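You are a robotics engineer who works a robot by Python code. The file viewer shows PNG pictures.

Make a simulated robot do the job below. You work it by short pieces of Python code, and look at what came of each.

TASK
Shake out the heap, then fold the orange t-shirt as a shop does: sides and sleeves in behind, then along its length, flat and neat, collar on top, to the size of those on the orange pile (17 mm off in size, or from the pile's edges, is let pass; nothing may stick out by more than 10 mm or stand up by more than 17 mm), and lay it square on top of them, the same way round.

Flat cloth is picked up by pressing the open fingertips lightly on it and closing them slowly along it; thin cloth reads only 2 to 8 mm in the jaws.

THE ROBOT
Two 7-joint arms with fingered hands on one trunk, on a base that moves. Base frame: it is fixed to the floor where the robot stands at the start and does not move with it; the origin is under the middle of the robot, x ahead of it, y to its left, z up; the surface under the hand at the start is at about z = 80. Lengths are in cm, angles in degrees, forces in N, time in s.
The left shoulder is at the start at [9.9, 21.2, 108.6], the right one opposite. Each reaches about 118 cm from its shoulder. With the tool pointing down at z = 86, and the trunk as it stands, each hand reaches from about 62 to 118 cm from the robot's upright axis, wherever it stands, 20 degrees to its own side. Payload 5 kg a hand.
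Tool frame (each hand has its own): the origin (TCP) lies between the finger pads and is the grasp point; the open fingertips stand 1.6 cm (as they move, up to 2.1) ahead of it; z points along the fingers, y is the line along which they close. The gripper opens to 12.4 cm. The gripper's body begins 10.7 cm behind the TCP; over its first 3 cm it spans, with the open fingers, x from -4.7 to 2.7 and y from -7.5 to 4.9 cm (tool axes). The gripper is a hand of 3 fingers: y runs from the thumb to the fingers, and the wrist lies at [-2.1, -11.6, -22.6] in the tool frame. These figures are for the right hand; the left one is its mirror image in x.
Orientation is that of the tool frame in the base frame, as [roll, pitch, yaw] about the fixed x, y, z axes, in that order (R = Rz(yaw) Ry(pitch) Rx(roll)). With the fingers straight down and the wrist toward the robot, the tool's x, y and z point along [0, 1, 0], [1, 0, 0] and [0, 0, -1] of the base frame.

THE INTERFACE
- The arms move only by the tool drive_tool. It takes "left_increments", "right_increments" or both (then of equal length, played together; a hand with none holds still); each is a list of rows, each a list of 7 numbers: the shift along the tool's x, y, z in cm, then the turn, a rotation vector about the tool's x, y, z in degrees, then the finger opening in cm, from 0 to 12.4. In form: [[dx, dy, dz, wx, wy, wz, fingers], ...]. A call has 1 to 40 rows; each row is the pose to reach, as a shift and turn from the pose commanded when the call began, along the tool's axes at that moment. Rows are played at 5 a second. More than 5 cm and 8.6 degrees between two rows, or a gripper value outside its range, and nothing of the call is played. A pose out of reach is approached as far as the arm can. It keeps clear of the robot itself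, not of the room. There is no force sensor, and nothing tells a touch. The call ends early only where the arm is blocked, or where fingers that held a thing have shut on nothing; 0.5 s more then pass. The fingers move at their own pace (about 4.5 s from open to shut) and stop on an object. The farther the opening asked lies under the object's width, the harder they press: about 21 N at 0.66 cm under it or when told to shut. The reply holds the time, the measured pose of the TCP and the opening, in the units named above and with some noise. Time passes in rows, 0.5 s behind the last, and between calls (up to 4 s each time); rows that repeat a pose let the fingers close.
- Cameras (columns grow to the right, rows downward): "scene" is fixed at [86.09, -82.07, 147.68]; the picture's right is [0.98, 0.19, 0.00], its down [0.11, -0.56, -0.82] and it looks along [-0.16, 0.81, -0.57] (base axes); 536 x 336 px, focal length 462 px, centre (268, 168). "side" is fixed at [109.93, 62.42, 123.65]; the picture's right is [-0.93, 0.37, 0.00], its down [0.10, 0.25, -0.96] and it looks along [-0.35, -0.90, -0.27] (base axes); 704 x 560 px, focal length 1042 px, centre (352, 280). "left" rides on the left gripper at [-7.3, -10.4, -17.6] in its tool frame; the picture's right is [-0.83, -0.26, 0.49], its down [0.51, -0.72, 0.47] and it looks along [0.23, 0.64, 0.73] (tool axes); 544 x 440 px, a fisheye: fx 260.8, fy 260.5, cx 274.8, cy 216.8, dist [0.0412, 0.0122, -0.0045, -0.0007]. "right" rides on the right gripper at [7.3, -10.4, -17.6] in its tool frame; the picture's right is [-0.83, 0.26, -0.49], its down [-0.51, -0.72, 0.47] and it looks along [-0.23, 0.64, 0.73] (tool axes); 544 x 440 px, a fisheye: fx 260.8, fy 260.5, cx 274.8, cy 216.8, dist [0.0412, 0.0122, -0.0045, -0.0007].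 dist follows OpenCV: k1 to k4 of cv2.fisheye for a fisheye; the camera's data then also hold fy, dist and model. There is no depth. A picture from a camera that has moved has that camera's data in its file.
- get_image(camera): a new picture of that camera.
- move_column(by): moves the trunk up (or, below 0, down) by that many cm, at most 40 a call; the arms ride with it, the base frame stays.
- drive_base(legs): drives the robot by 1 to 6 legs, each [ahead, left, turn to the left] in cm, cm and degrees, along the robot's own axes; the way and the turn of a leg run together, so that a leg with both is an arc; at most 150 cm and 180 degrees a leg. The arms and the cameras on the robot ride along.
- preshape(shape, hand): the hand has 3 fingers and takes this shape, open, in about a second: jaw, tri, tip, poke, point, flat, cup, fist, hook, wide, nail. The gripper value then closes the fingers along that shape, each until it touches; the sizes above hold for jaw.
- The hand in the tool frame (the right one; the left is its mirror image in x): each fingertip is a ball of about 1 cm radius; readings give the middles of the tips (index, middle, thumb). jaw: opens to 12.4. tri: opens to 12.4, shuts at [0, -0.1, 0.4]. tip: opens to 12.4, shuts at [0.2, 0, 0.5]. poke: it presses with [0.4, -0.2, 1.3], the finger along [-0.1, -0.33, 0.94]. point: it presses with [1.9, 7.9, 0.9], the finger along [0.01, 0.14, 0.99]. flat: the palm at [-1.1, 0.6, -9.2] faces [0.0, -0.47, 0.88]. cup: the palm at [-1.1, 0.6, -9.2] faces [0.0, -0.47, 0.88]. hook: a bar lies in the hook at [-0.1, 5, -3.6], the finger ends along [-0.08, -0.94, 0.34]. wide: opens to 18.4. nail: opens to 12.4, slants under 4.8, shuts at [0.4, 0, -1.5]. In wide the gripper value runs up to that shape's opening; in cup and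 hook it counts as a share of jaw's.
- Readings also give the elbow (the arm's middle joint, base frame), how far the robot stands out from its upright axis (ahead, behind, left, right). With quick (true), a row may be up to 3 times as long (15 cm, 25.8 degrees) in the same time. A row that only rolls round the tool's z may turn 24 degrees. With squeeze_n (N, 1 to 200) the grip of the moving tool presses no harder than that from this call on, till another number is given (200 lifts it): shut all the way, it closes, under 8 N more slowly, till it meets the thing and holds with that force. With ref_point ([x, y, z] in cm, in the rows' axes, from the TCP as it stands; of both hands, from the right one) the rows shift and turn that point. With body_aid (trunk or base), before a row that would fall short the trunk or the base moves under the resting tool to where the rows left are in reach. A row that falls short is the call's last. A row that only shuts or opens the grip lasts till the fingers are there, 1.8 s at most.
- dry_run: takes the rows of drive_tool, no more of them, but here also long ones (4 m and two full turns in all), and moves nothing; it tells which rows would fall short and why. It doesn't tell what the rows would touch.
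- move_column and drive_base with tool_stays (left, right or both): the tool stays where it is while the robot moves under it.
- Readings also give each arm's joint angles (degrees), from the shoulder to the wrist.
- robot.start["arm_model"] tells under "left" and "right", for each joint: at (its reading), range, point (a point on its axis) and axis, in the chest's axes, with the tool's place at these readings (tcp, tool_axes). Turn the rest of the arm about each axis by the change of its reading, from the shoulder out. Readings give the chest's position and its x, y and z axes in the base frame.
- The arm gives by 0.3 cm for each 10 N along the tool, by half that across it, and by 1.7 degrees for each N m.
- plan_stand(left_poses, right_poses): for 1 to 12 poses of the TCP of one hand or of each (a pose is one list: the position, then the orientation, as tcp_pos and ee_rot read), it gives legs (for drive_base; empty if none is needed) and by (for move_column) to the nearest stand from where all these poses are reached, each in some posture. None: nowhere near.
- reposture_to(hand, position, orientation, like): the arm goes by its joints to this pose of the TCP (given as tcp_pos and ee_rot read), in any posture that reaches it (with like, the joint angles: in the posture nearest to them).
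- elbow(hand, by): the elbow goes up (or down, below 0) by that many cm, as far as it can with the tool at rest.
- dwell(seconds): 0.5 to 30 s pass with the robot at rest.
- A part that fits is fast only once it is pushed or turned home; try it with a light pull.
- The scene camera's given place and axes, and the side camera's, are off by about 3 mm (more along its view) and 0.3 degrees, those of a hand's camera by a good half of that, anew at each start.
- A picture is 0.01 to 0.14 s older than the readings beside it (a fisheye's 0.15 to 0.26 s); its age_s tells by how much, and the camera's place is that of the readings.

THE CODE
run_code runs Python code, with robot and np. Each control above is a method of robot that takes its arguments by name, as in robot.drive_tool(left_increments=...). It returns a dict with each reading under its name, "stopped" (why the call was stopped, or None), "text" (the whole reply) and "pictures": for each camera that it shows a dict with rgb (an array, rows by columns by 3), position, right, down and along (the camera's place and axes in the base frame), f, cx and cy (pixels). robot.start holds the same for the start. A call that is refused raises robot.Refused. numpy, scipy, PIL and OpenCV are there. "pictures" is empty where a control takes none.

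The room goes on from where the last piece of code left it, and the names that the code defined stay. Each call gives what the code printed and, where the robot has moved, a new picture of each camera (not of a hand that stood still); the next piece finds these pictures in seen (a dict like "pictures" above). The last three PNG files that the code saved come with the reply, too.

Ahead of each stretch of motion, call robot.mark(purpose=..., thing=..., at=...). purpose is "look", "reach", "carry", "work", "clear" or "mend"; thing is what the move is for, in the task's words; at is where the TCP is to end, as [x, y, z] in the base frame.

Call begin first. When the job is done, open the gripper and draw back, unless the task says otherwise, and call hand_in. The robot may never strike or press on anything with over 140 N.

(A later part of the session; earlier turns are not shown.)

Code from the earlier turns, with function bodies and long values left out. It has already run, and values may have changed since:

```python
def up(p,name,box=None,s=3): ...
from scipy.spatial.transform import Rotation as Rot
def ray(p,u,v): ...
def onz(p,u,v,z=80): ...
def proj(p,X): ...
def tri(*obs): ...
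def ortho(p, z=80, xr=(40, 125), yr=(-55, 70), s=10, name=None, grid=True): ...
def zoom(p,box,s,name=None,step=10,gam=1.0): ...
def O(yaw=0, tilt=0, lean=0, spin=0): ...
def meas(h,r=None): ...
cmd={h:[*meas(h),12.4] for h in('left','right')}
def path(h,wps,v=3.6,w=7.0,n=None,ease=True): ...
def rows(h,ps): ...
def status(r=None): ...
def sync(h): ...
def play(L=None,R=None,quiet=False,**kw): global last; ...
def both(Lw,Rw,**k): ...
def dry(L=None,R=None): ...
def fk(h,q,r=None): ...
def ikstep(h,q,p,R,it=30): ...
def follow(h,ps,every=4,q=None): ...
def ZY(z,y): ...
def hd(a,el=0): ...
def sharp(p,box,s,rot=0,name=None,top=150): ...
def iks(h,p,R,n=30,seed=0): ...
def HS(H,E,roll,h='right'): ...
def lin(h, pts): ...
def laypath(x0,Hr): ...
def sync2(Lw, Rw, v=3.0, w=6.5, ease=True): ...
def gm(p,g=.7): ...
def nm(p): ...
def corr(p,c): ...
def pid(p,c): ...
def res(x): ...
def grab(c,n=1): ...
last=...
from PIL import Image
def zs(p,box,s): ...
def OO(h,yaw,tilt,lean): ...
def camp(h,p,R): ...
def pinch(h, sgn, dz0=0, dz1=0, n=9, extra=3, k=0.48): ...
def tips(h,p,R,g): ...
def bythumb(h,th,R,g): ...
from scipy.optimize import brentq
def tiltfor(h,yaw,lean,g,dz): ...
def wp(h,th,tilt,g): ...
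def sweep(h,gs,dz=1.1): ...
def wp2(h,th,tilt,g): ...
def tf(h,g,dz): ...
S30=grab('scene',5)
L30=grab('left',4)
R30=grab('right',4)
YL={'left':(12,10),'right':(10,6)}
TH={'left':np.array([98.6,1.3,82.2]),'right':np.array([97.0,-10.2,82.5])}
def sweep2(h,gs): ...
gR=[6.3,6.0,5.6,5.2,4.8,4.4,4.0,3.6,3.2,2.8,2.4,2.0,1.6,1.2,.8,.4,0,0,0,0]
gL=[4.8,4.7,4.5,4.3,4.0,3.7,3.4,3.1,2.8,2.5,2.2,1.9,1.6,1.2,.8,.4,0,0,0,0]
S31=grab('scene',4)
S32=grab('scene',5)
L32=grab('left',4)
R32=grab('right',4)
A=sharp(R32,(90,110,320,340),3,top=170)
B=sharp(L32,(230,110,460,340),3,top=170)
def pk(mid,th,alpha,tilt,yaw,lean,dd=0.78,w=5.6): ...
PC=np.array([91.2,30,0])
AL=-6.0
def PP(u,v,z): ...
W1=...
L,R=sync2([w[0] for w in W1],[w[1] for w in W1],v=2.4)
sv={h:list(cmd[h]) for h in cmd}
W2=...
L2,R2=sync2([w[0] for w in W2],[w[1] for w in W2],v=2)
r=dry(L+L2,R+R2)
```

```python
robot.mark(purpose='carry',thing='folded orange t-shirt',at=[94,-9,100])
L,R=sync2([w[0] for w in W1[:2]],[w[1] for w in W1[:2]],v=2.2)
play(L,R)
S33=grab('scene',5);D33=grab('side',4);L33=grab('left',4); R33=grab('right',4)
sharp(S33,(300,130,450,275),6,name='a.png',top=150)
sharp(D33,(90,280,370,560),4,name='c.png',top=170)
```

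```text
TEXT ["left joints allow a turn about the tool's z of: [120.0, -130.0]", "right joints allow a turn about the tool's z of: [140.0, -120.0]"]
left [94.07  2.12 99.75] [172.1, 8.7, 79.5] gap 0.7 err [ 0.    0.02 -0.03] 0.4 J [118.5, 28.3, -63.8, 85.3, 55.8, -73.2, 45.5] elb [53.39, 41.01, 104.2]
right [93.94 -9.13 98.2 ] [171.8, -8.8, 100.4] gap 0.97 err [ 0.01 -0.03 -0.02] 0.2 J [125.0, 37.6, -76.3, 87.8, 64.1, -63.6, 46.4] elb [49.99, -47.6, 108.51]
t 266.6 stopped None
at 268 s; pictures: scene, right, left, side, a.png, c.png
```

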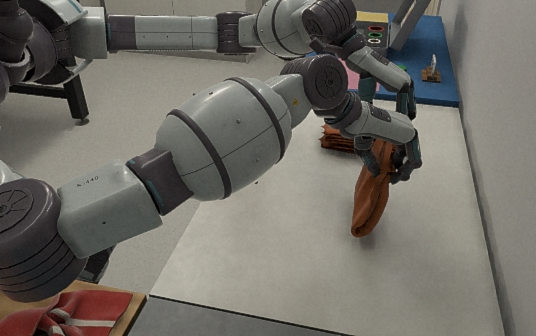

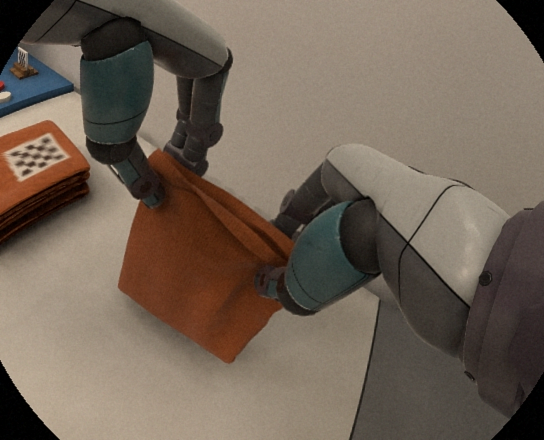

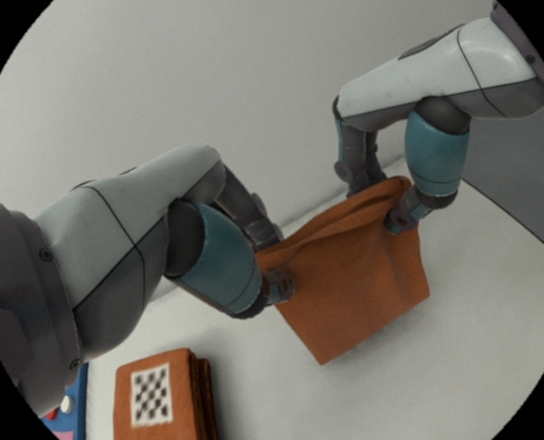

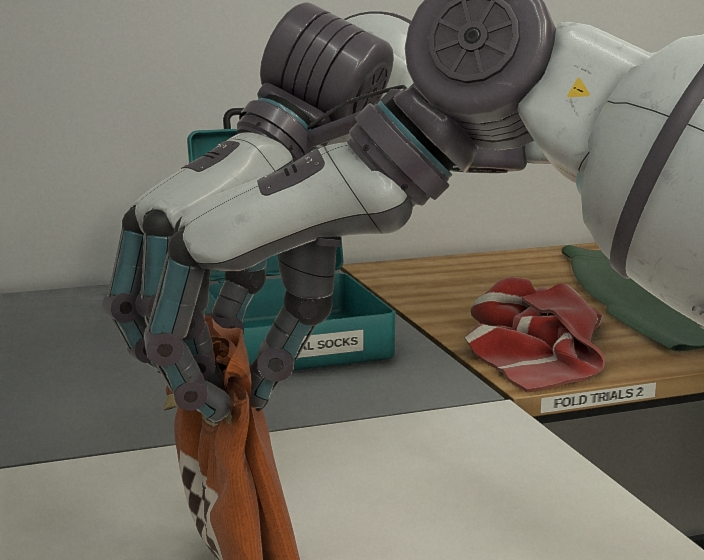

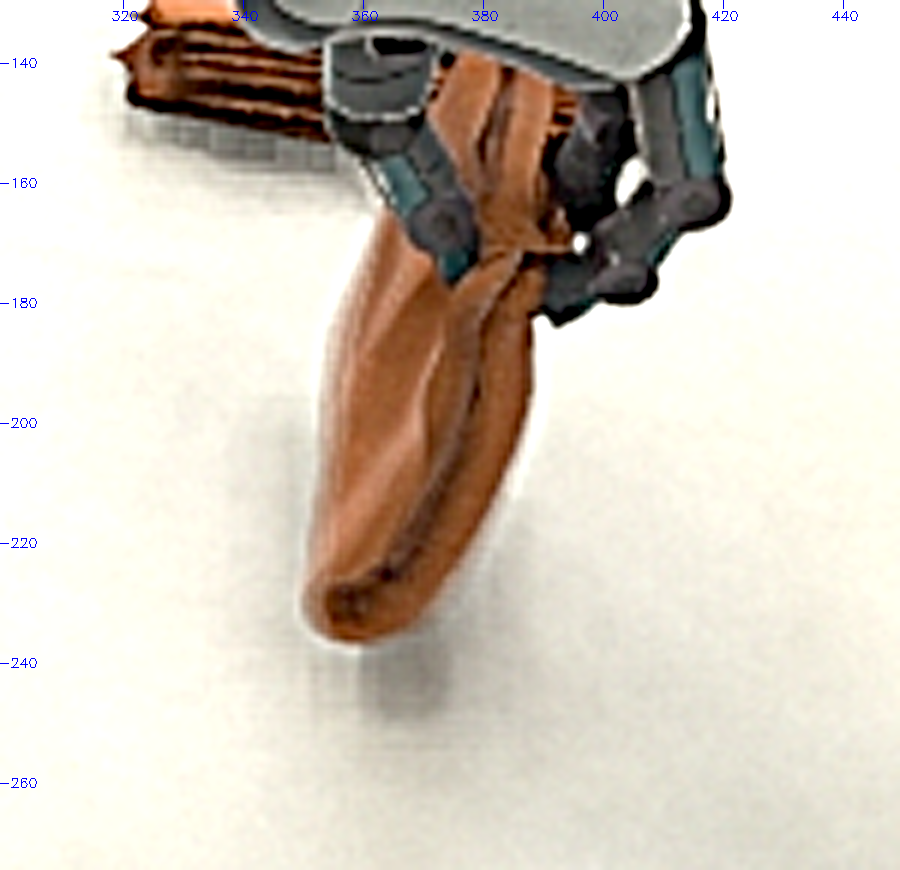

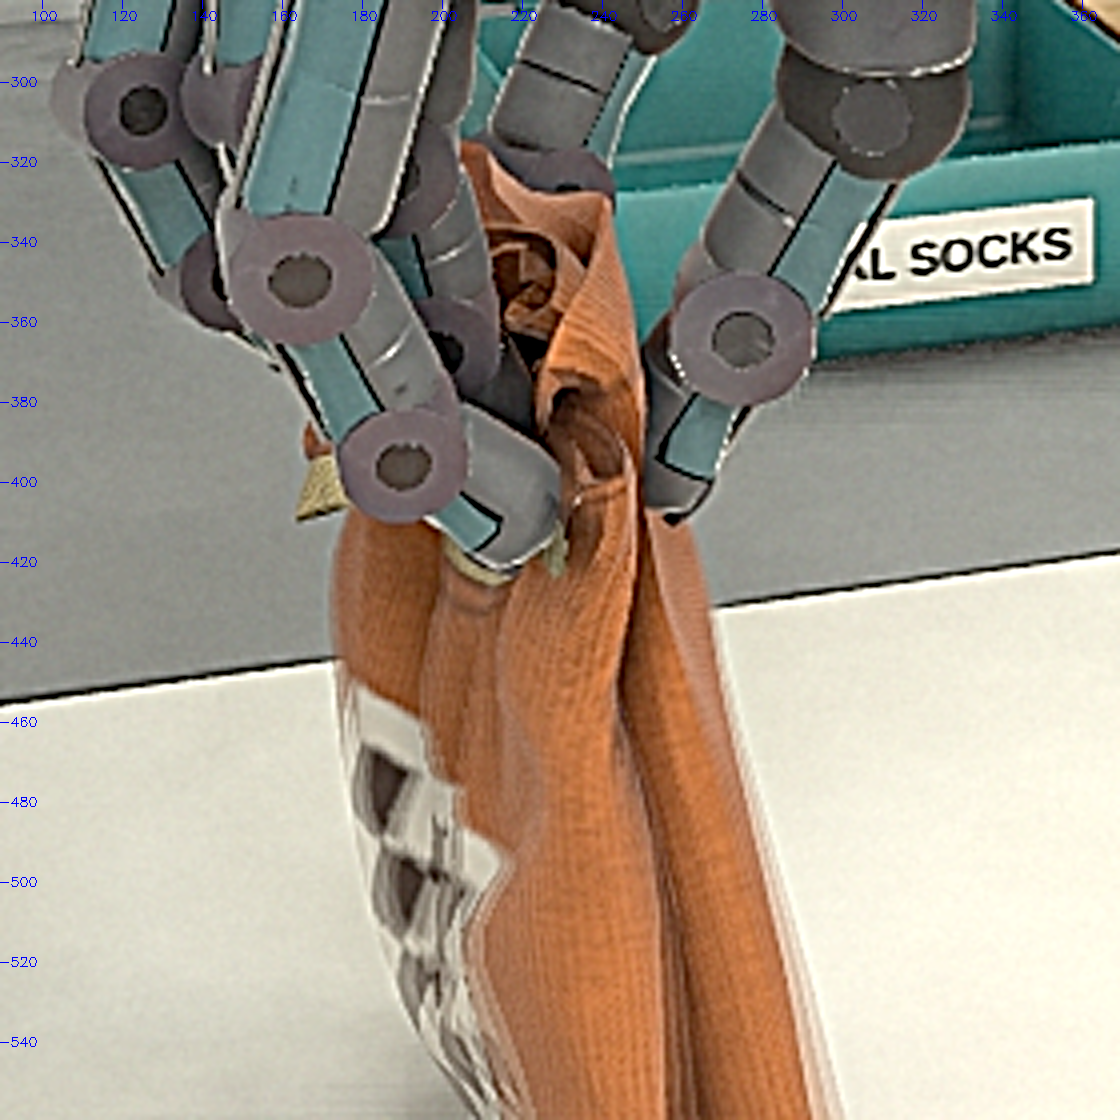

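```python
robot.mark(purpose='carry',thing='folded orange t-shirt',at=list(W1[-1][1][0]))
L,R=sync2([w[0] for w in W1[2:]],[w[1] for w in W1[2:]],v=2.0)
play(L,R)
S34=grab('scene',5);L34=grab('left',4); R34=grab('right',4)
sharp(S34,(310,40,460,180),7,name='a.png',top=150)
A=ortho(gm(L34),86.8,(75,108),(16,44),20);B=ortho(gm(R34),86.8,(75,108),(16,44),20)
Image.fromarray(np.hstack([A,B])).save('b.png')
```

```text
TEXT ["left joints allow a turn about the tool's z of: [50.0, -90.0]", "right joints allow a turn about the tool's z of: [50.0, -80.0]"]
left [104.77  34.75 107.34] [154.9, 7.0, 73.5] gap 0.68 err [-0.   -0.01  0.06] 0.3 J [117.0, 43.1, -52.2, 65.4, 74.5, -52.9, 2.4] elb [46.71, 51.79, 104.9]
right [103.59  23.61 105.71] [154.9, -7.2, 94.6] gap 0.91 err [-0.01 -0.01 -0.01] 0.2 J [130.4, -1.1, -79.9, 56.1, 38.0, -61.0, 66.2] elb [57.51, -16.68, 112.71]
t 272.8 stopped None
at 273 s; pictures: scene, right, left, side, a.png, b.png
```

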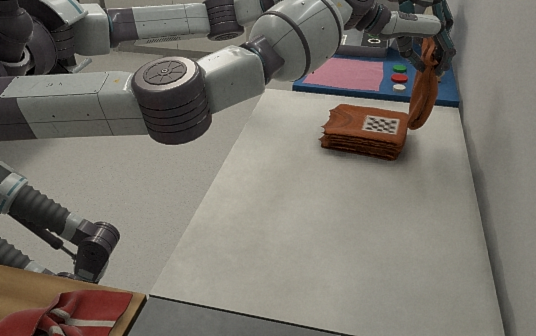

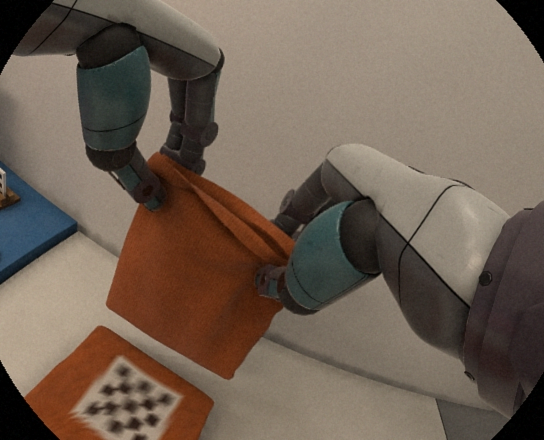

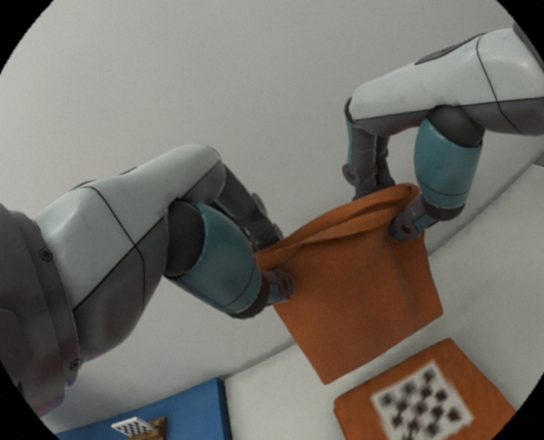

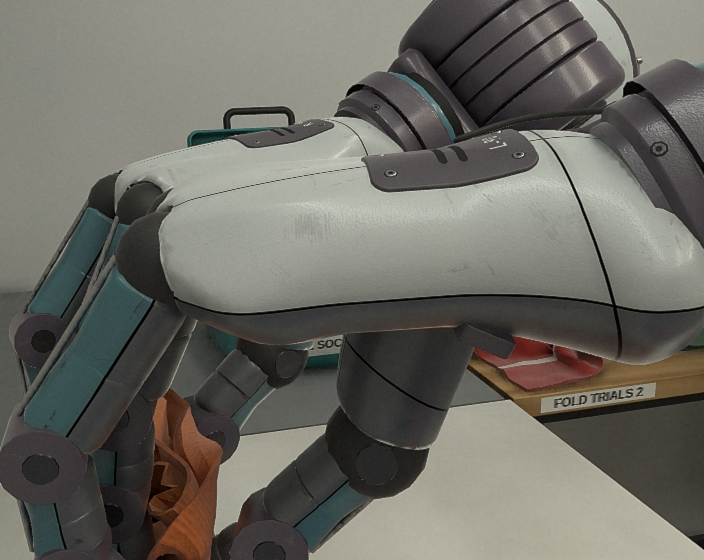

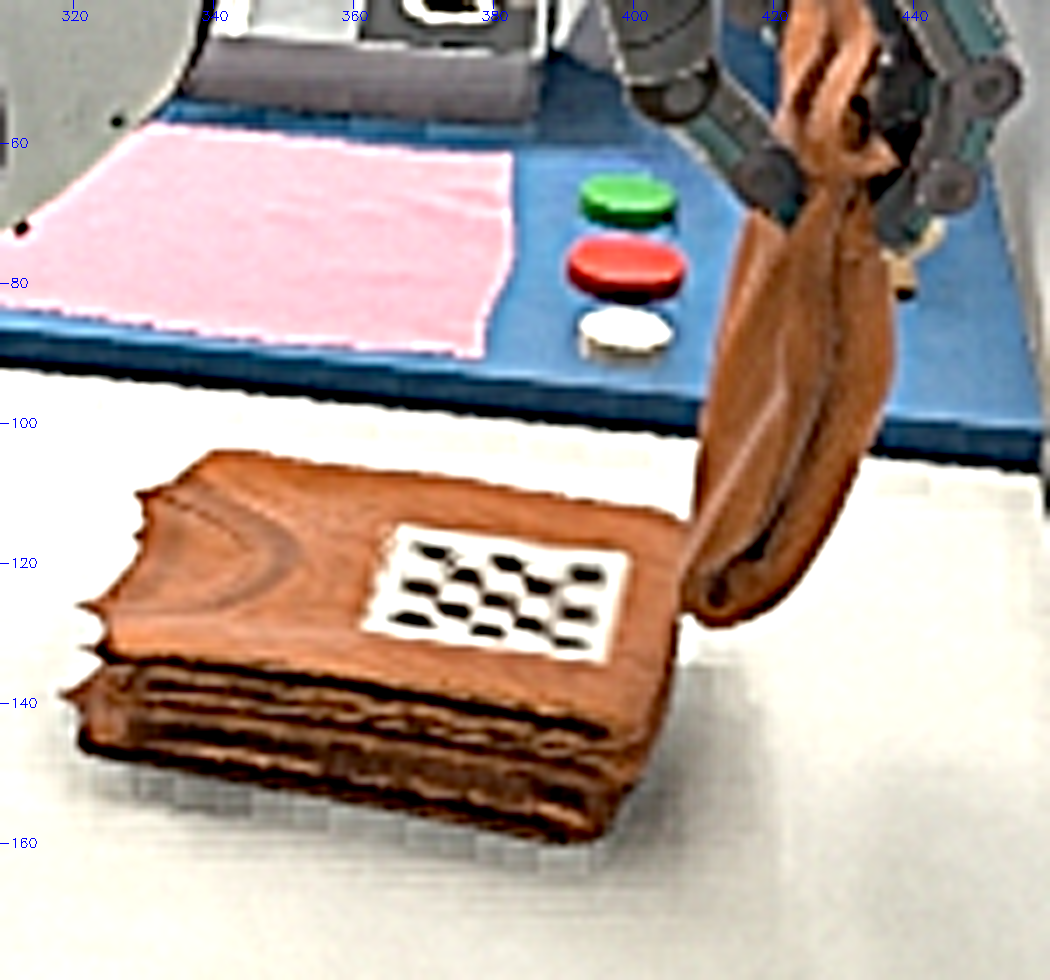

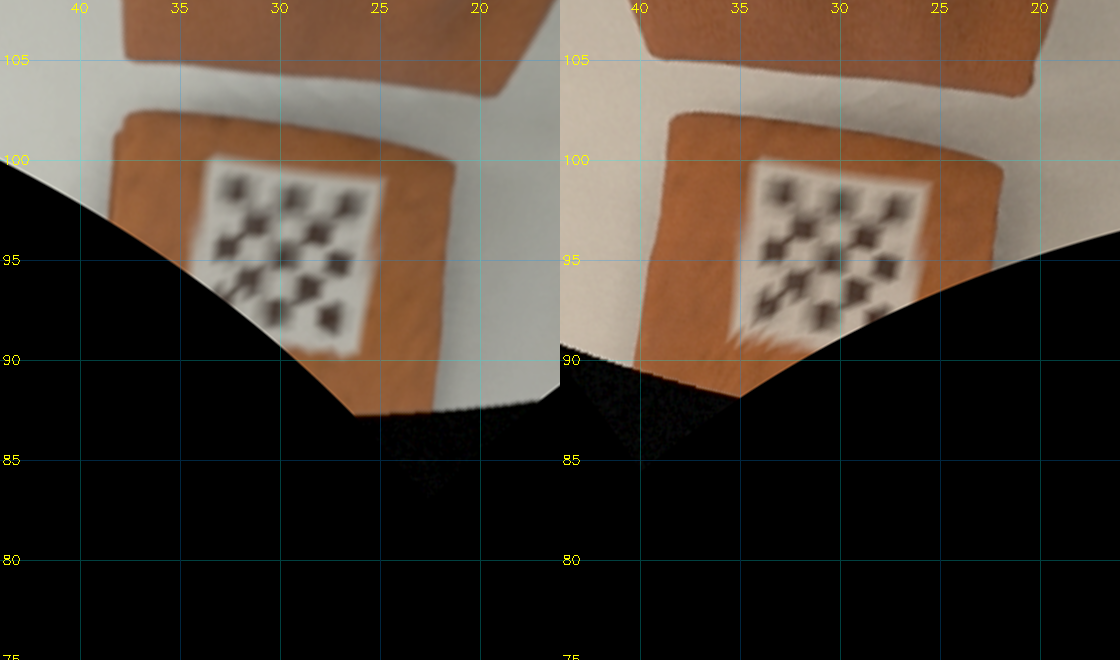

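```python
PC=np.array([91.2,30.35,0]);AL=-6.5
W2=[pk(PP(14.3,.55,103.2),90,AL,26,7,8),pk(PP(11.5,.55,101.8),92,AL,28,7,8),pk(PP(3.6,.55,99.9),120,AL,33,7,8),pk(PP(-1.8,.55,95),150,AL,37,7,8),pk(PP(-3.8,.55,91.0),172,AL,39,7,8)]
L,R=sync2([w[0] for w in W2],[w[1] for w in W2],v=1.5)
r=dry(L,R)
if 'every row is in reach' in r['text']:
    robot.mark(purpose='carry',thing='folded orange t-shirt onto the orange pile',at=list(R[-1][0]))
    play(L,R)
S35=grab('scene',6);L35=grab('left',4); R35=grab('right',4)
sharp(S35,(300,60,430,170),9,name='a.png',top=150)
ortho(gm(S35),88.5,(75,108),(16,44),22,'b.png')
```

```text
every row is in reach
left fingertips at the last pose, as now bent (base frame): [[88.4, 35.8, 91.7], [89.1, 38.0, 91.4], [86.6, 37.0, 90.2]]
right fingertips at the last pose, as now bent (base frame): [[89.0, 26.8, 91.5], [89.2, 24.2, 91.3], [87.0, 25.9, 90.2]]
TEXT ["left joints allow a turn about the tool's z of: [0.0, -160.0]", "right joints allow a turn about the tool's z of: [100.0, -190.0]"]
left [87.29 37.   91.16] [140.9, 6.0, 71.5] gap 0.68 err [-0.06  0.02  0.05] 0.3 J [83.4, 69.2, -46.1, 103.6, 54.7, -21.5, 29.1] elb [25.8, 65.01, 97.19]
right [87.58 25.64 90.84] [140.8, -6.4, 95.6] gap 0.74 err [-0.04 -0.04 -0.05] 0.2 J [119.9, 7.1, -92.1, 92.0, 7.2, -77.6, 96.4] elb [57.52, -23.5, 103.2]
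t 278.2 stopped None
at 278 s; pictures: scene, right, left, side, a.png, b.png
```

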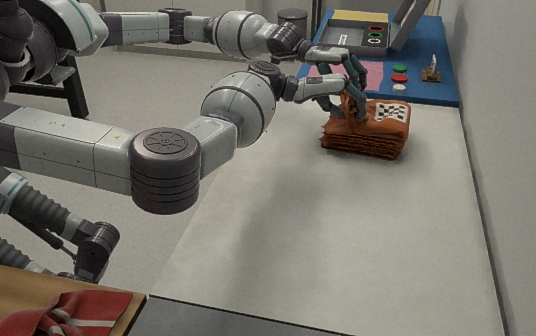

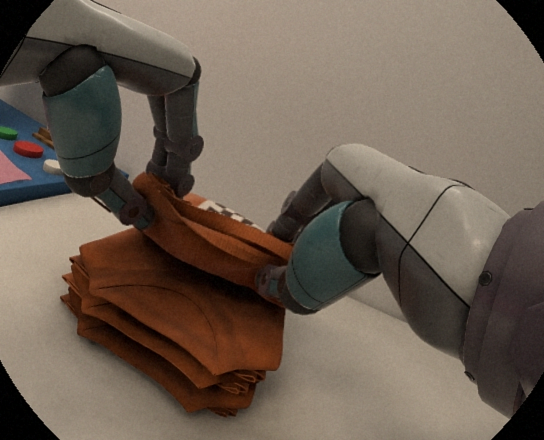

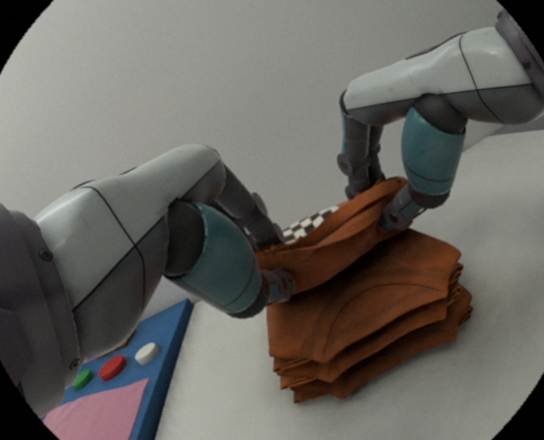

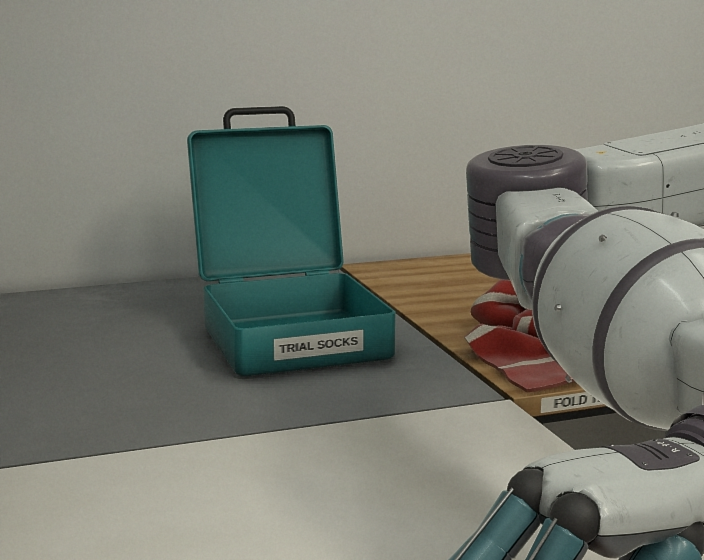

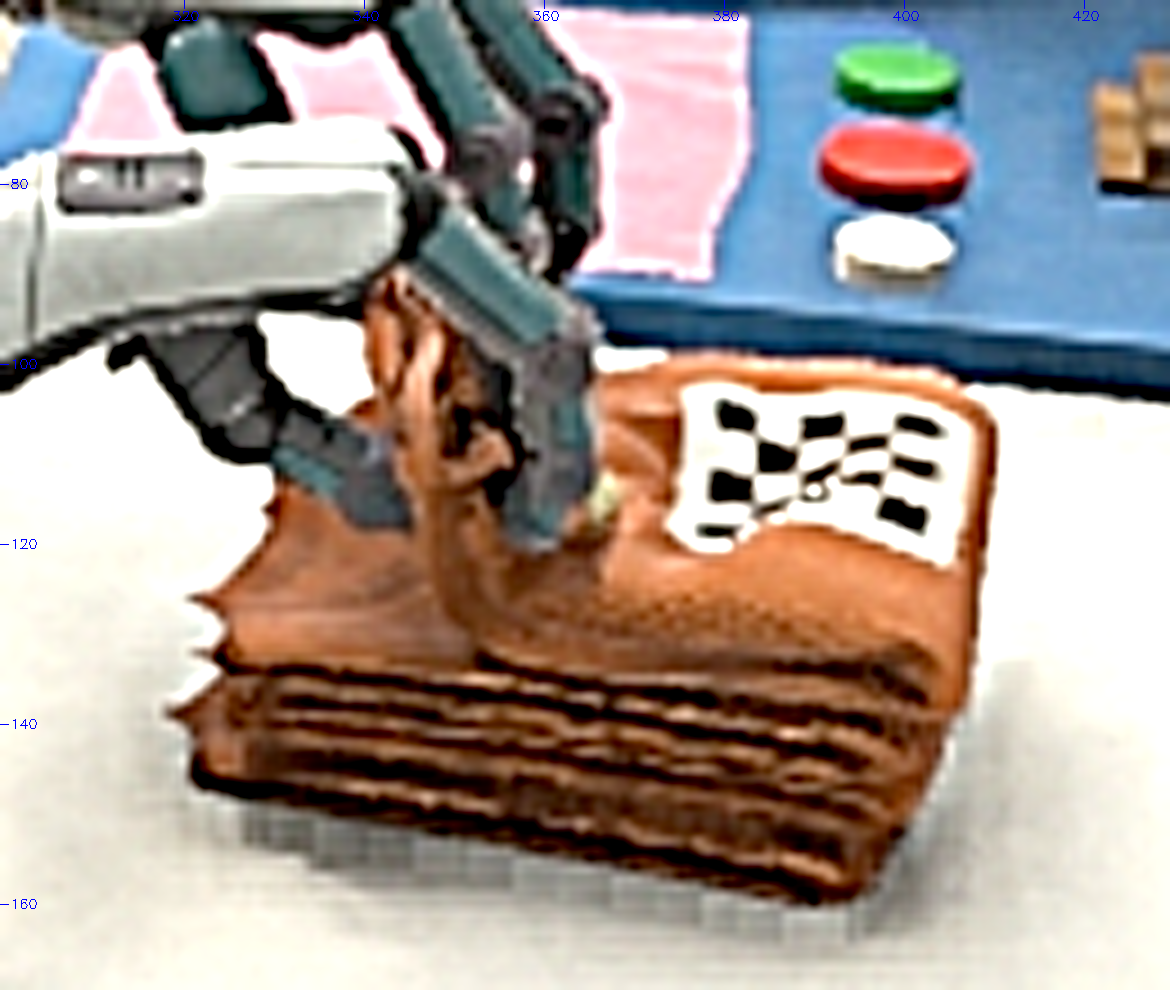

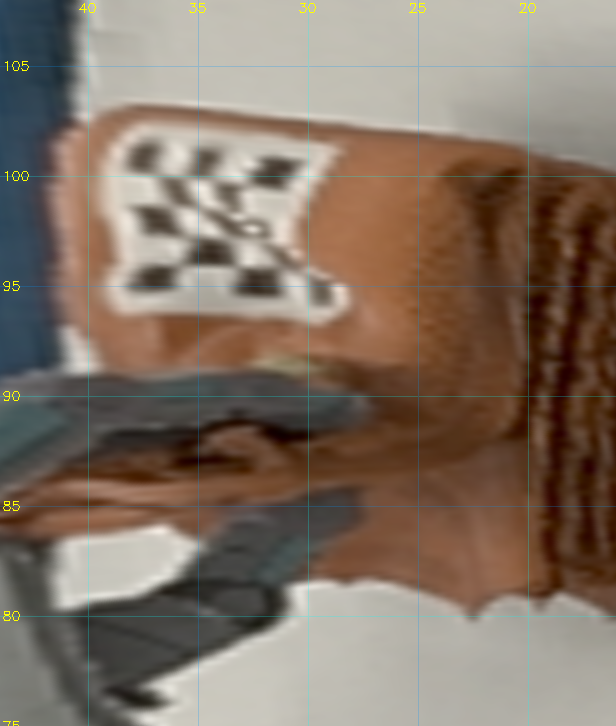

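```python
sharp(R35,(50,160,320,430),4,name='a.png',top=130)
sharp(L35,(240,160,490,410),4,name='b.png',top=140)
a=zs(R35,(50,160),4);b=zs(L35,(240,160),4)
```

```text
at 278 s; pictures: a.png, b.png
```

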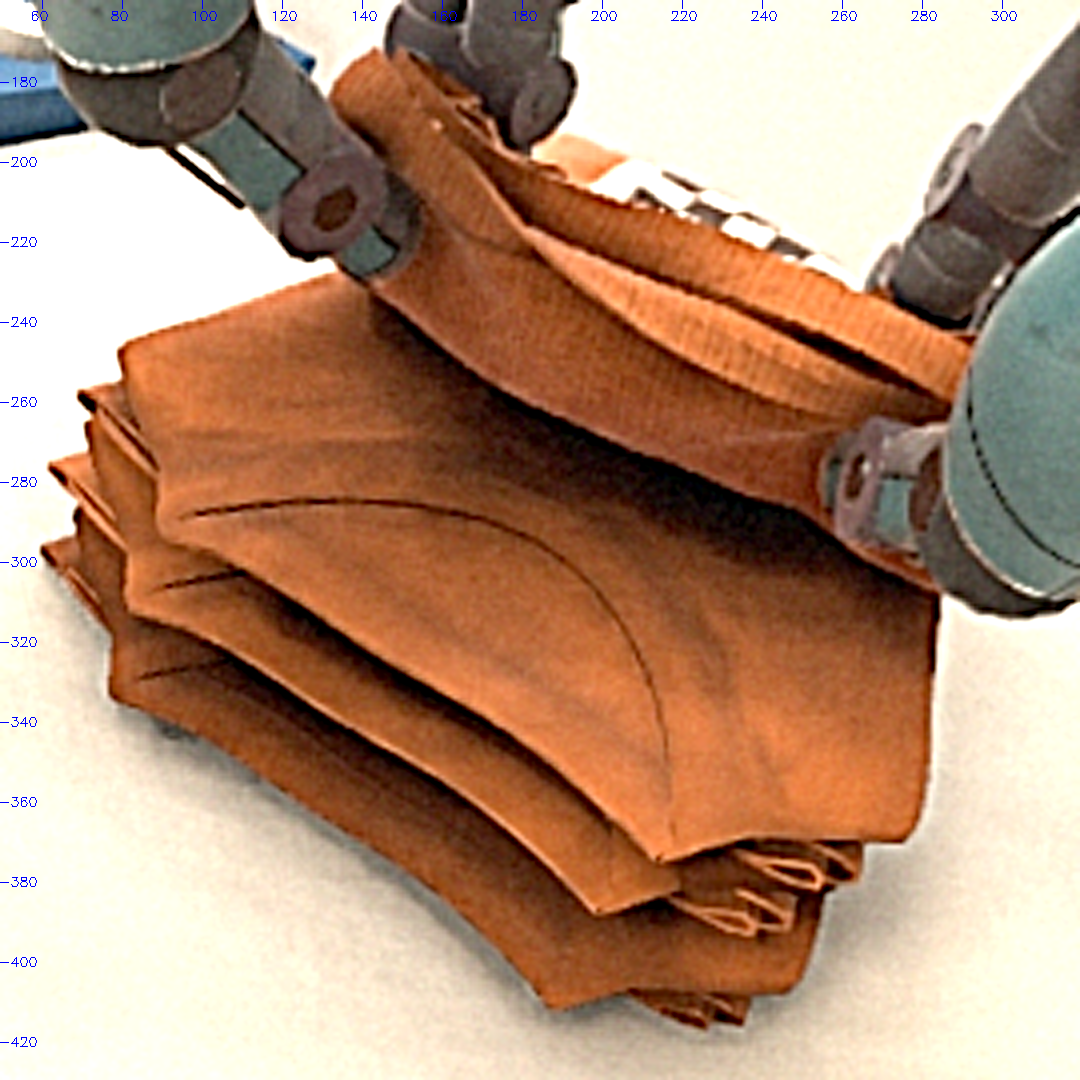

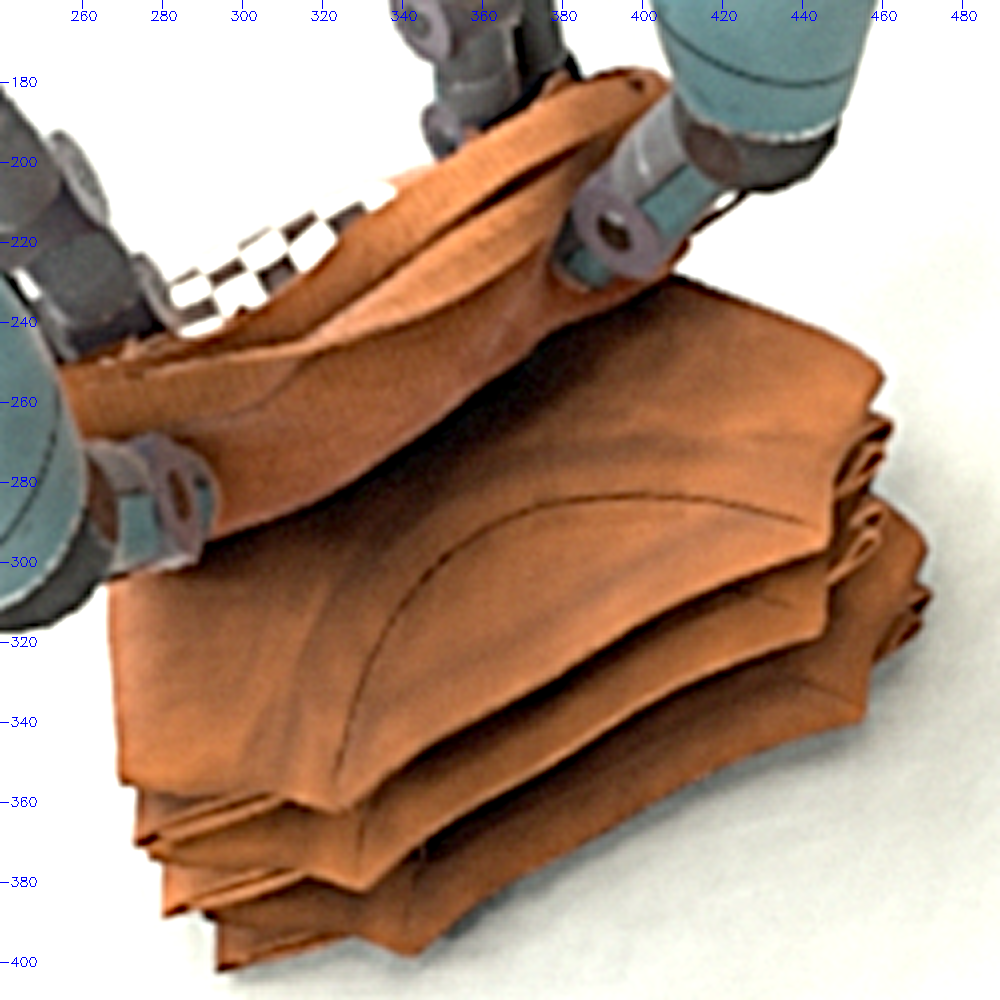

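```python
ZA=Rot.from_euler('z',AL,degrees=True)
def byfing(h,f,R,g):
    T=tips(h,[0,0,0],R,g); return (np.array(f,float)-(T[0]+T[1])/2,R,g)
def OP(h,tilt,yaw=7,lean=8): return ZA*OO(h,yaw,tilt,lean)
Wd=pk(PP(-5.6,.55,89.6),178,AL,39,7,8)
L,R=sync2([Wd[0]],[Wd[1]],v=0.8)
out={}
for h,X in(('left',L),('right',R)):
    p,r_,g=X[-1];T=tips(h,p,r_,0.8);F=(T[0]+T[1])/2;zt=T[2,2];print(h,T.round(2))
    seq=[]
    for i,g in enumerate([.6,1.2,1.8,2.4,3.0,3.6,4.2,4.8,5.4,5.8,5.8]):
        gg=max(g,.8);s=(gg-.8)/5
        Ff=F+ZA.apply([-0.6*s,0,0])+[0,0,0.5*s]
        t=brentq(lambda t:(lambda T:(T[0,2]+T[1,2])/2-T[2,2])(tips(h,[0,0,0],OP(h,t),gg))-(Ff[2]-zt),-10,70)
        t=min(t,39);q=byfing(h,Ff,OP(h,t),gg);seq.append((q[0],q[1],g))
    print([round(float(np.degrees((a[1].inv()*b[1]).magnitude())),1) for a,b in zip([X[-1]]+seq,seq)],t,tips(h,*seq[-1]).round(2))
    out[h]=X+seq
print([round(float(np.linalg.norm(camp('left',*l[:2])-camp('right',*r[:2]))),1) for l,r in zip(out['left'],out['right'])])
r=dry(out['left'],out['right'])
A=ortho(gm(L35),86.7,(74,94),(17,43),22);B=ortho(gm(R35),86.7,(74,94),(17,43),22)
Image.fromarray(np.hstack([A,B])).save('b.png')
print('tipR',tri(a(660,860),b(828,548)),'tipL',tri(a(158,530),b(340,808)))
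print('shR',tri(a(912,838),b(884,378)),'shL',tri(a(120,350),b(120,782)))
```

```text
left [[86.57 35.99 90.21]
 [87.41 38.35 89.97]
 [84.64 37.35 88.4 ]]
[0.0, 4.5, 4.8, 3.4, 2.5, 2.0, 1.6, 1.3, 1.1, 0.6, 0.0] 17.259845099221028 [[86.03 36.04 90.75]
 [86.76 38.43 90.43]
 [78.95 38.64 88.4 ]]
right [[87.1  26.82 90.15]
 [87.38 24.32 89.91]
 [84.9  25.92 88.34]]
[0.0, 4.5, 4.8, 3.4, 2.5, 2.0, 1.6, 1.3, 1.1, 0.6, 0.0] 17.259845099221028 [[86.55 26.88 90.69]
 [86.73 24.39 90.37]
 [79.07 25.94 88.34]]
[6.7, 6.7, 6.7, 6.7, 6.7, 6.7, 6.7, 6.6, 6.5, 6.4, 6.3, 6.3, 6.3, 6.2, 6.3, 6.3, 6.3]
every row is in reach
left fingertips at the last pose, as now bent (base frame): [[83.8, 36.5, 89.9], [84.3, 38.9, 89.7], [81.5, 37.9, 89.3]]
right fingertips at the last pose, as now bent (base frame): [[84.3, 26.8, 89.9], [84.4, 24.5, 89.6], [82.0, 26.1, 89.4]]
tipR (array([79.21, 27.63, 86.  ]), [0.09, 0.09]) tipL (array([80.37, 37.04, 86.44]), [0.07, 0.07])
shR (array([81.49, 23.38, 86.22]), [0.07, 0.07]) shL (array([83.52, 40.41, 86.84]), [0.09, 0.09])
at 278 s; pictures: scene, side, b.png
```

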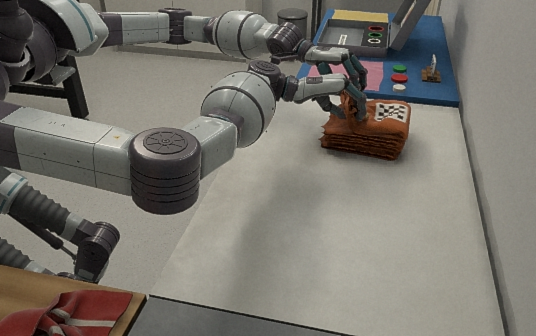

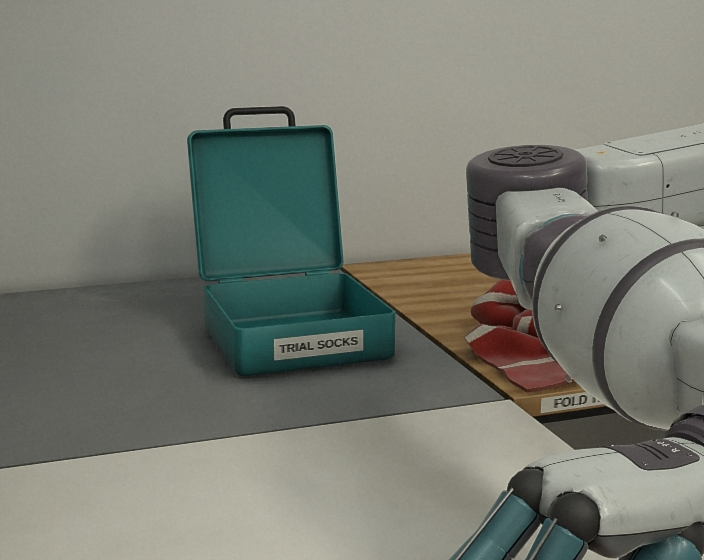

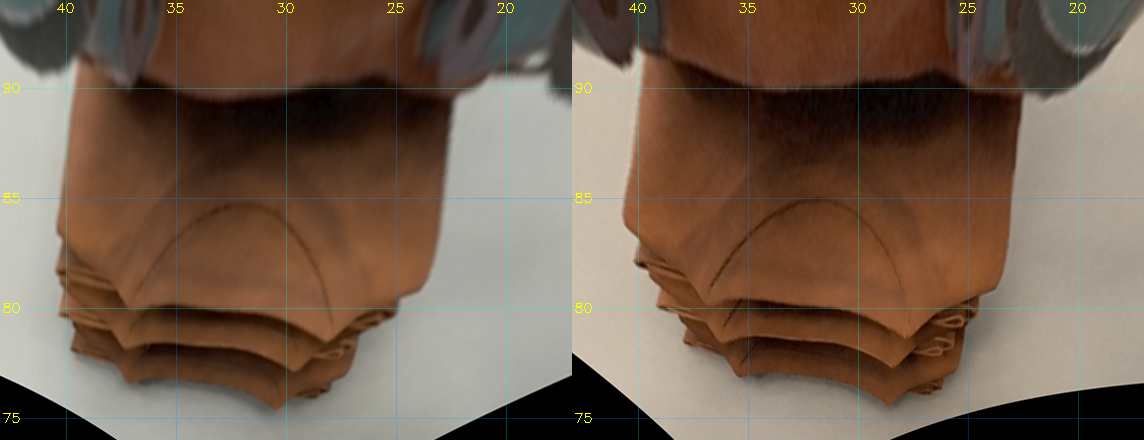

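```python
Wd=pk(PP(-5.5,.9,89.6),178,AL,39,7,8,w=5.95)
L,R=sync2([Wd[0]],[Wd[1]],v=0.8)
out={}
for h,X in(('left',L),('right',R)):
    p,r_,g=X[-1];T=tips(h,p,r_,0.8);F=(T[0]+T[1])/2;zt=T[2,2]
    seq=[]
    for i,g in enumerate([.6,1.2,1.8,2.4,3.0,3.6,4.2,4.8,5.4,5.8,5.8]):
        gg=max(g,.8);s=(gg-.8)/5
        Ff=F+ZA.apply([-0.6*s,0,0])+[0,0,0.5*s]
        t=brentq(lambda t:(lambda T:(T[0,2]+T[1,2])/2-T[2,2])(tips(h,[0,0,0],OP(h,t),gg))-(Ff[2]-zt),-10,70)
        t=min(t,39);q=byfing(h,Ff,OP(h,t),gg);seq.append((q[0],q[1],g))
    out[h]=seq
robot.mark(purpose='carry',thing='folded orange t-shirt onto the orange pile',at=list(R[-1][0]))
play(L,R)
S36a=grab('scene',4)
robot.mark(purpose='clear',thing='folded orange t-shirt',at=list(out['right'][-1][0]))
play(out['left'],out['right'])
S36=grab('scene',6);L36=grab('left',4); R36=grab('right',4)
sharp(S36,(295,65,425,170),9,name='a.png',top=150)
sharp(R36,(50,130,330,410),4,name='b.png',top=140)
sharp(L36,(230,130,500,400),4,name='c.png',top=150)
```

```text
TEXT ["left joints allow a turn about the tool's z of: [0.0, -160.0]", "right joints allow a turn about the tool's z of: [70.0, -190.0]"]
left [85.7  37.89 89.7 ] [140.8, 5.9, 71.6] gap 0.68 err [-0.04  0.02  0.07] 0.4 J [81.2, 71.7, -46.8, 105.1, 52.4, -18.6, 32.1] elb [24.0, 65.8, 98.0]
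right [85.9  25.87 89.54] [140.8, -6.4, 95.7] gap 0.74 err [-0.04  0.   -0.03] 0.3 J [118.6, 7.1, -92.5, 93.9, 5.7, -79.5, 97.1] elb [57.38, -23.52, 102.09]
t 279.9 stopped None
TEXT ["left joints allow a turn about the tool's z of: [180.0, -150.0]", "right joints allow a turn about the tool's z of: [110.0, -220.0]"]
left [82.66 38.5  89.98] [162.7, 7.7, 74.3] gap 5.57 err [-0.09 -0.01  0.04] 0.2 J [94.4, 70.7, -51.8, 103.4, 73.4, -45.7, 19.6] elb [26.8, 65.39, 100.61]
right [82.84 25.93 89.89] [162.4, -7.4, 93.1] gap 5.47 err [-0.04  0.02  0.01] 0.4 J [120.5, 6.4, -84.6, 91.6, 31.1, -81.8, 87.1] elb [57.7, -23.02, 104.11]
t 282.6 stopped None
at 283 s; pictures: scene, right, left, side, a.png, b.png, c.png
```

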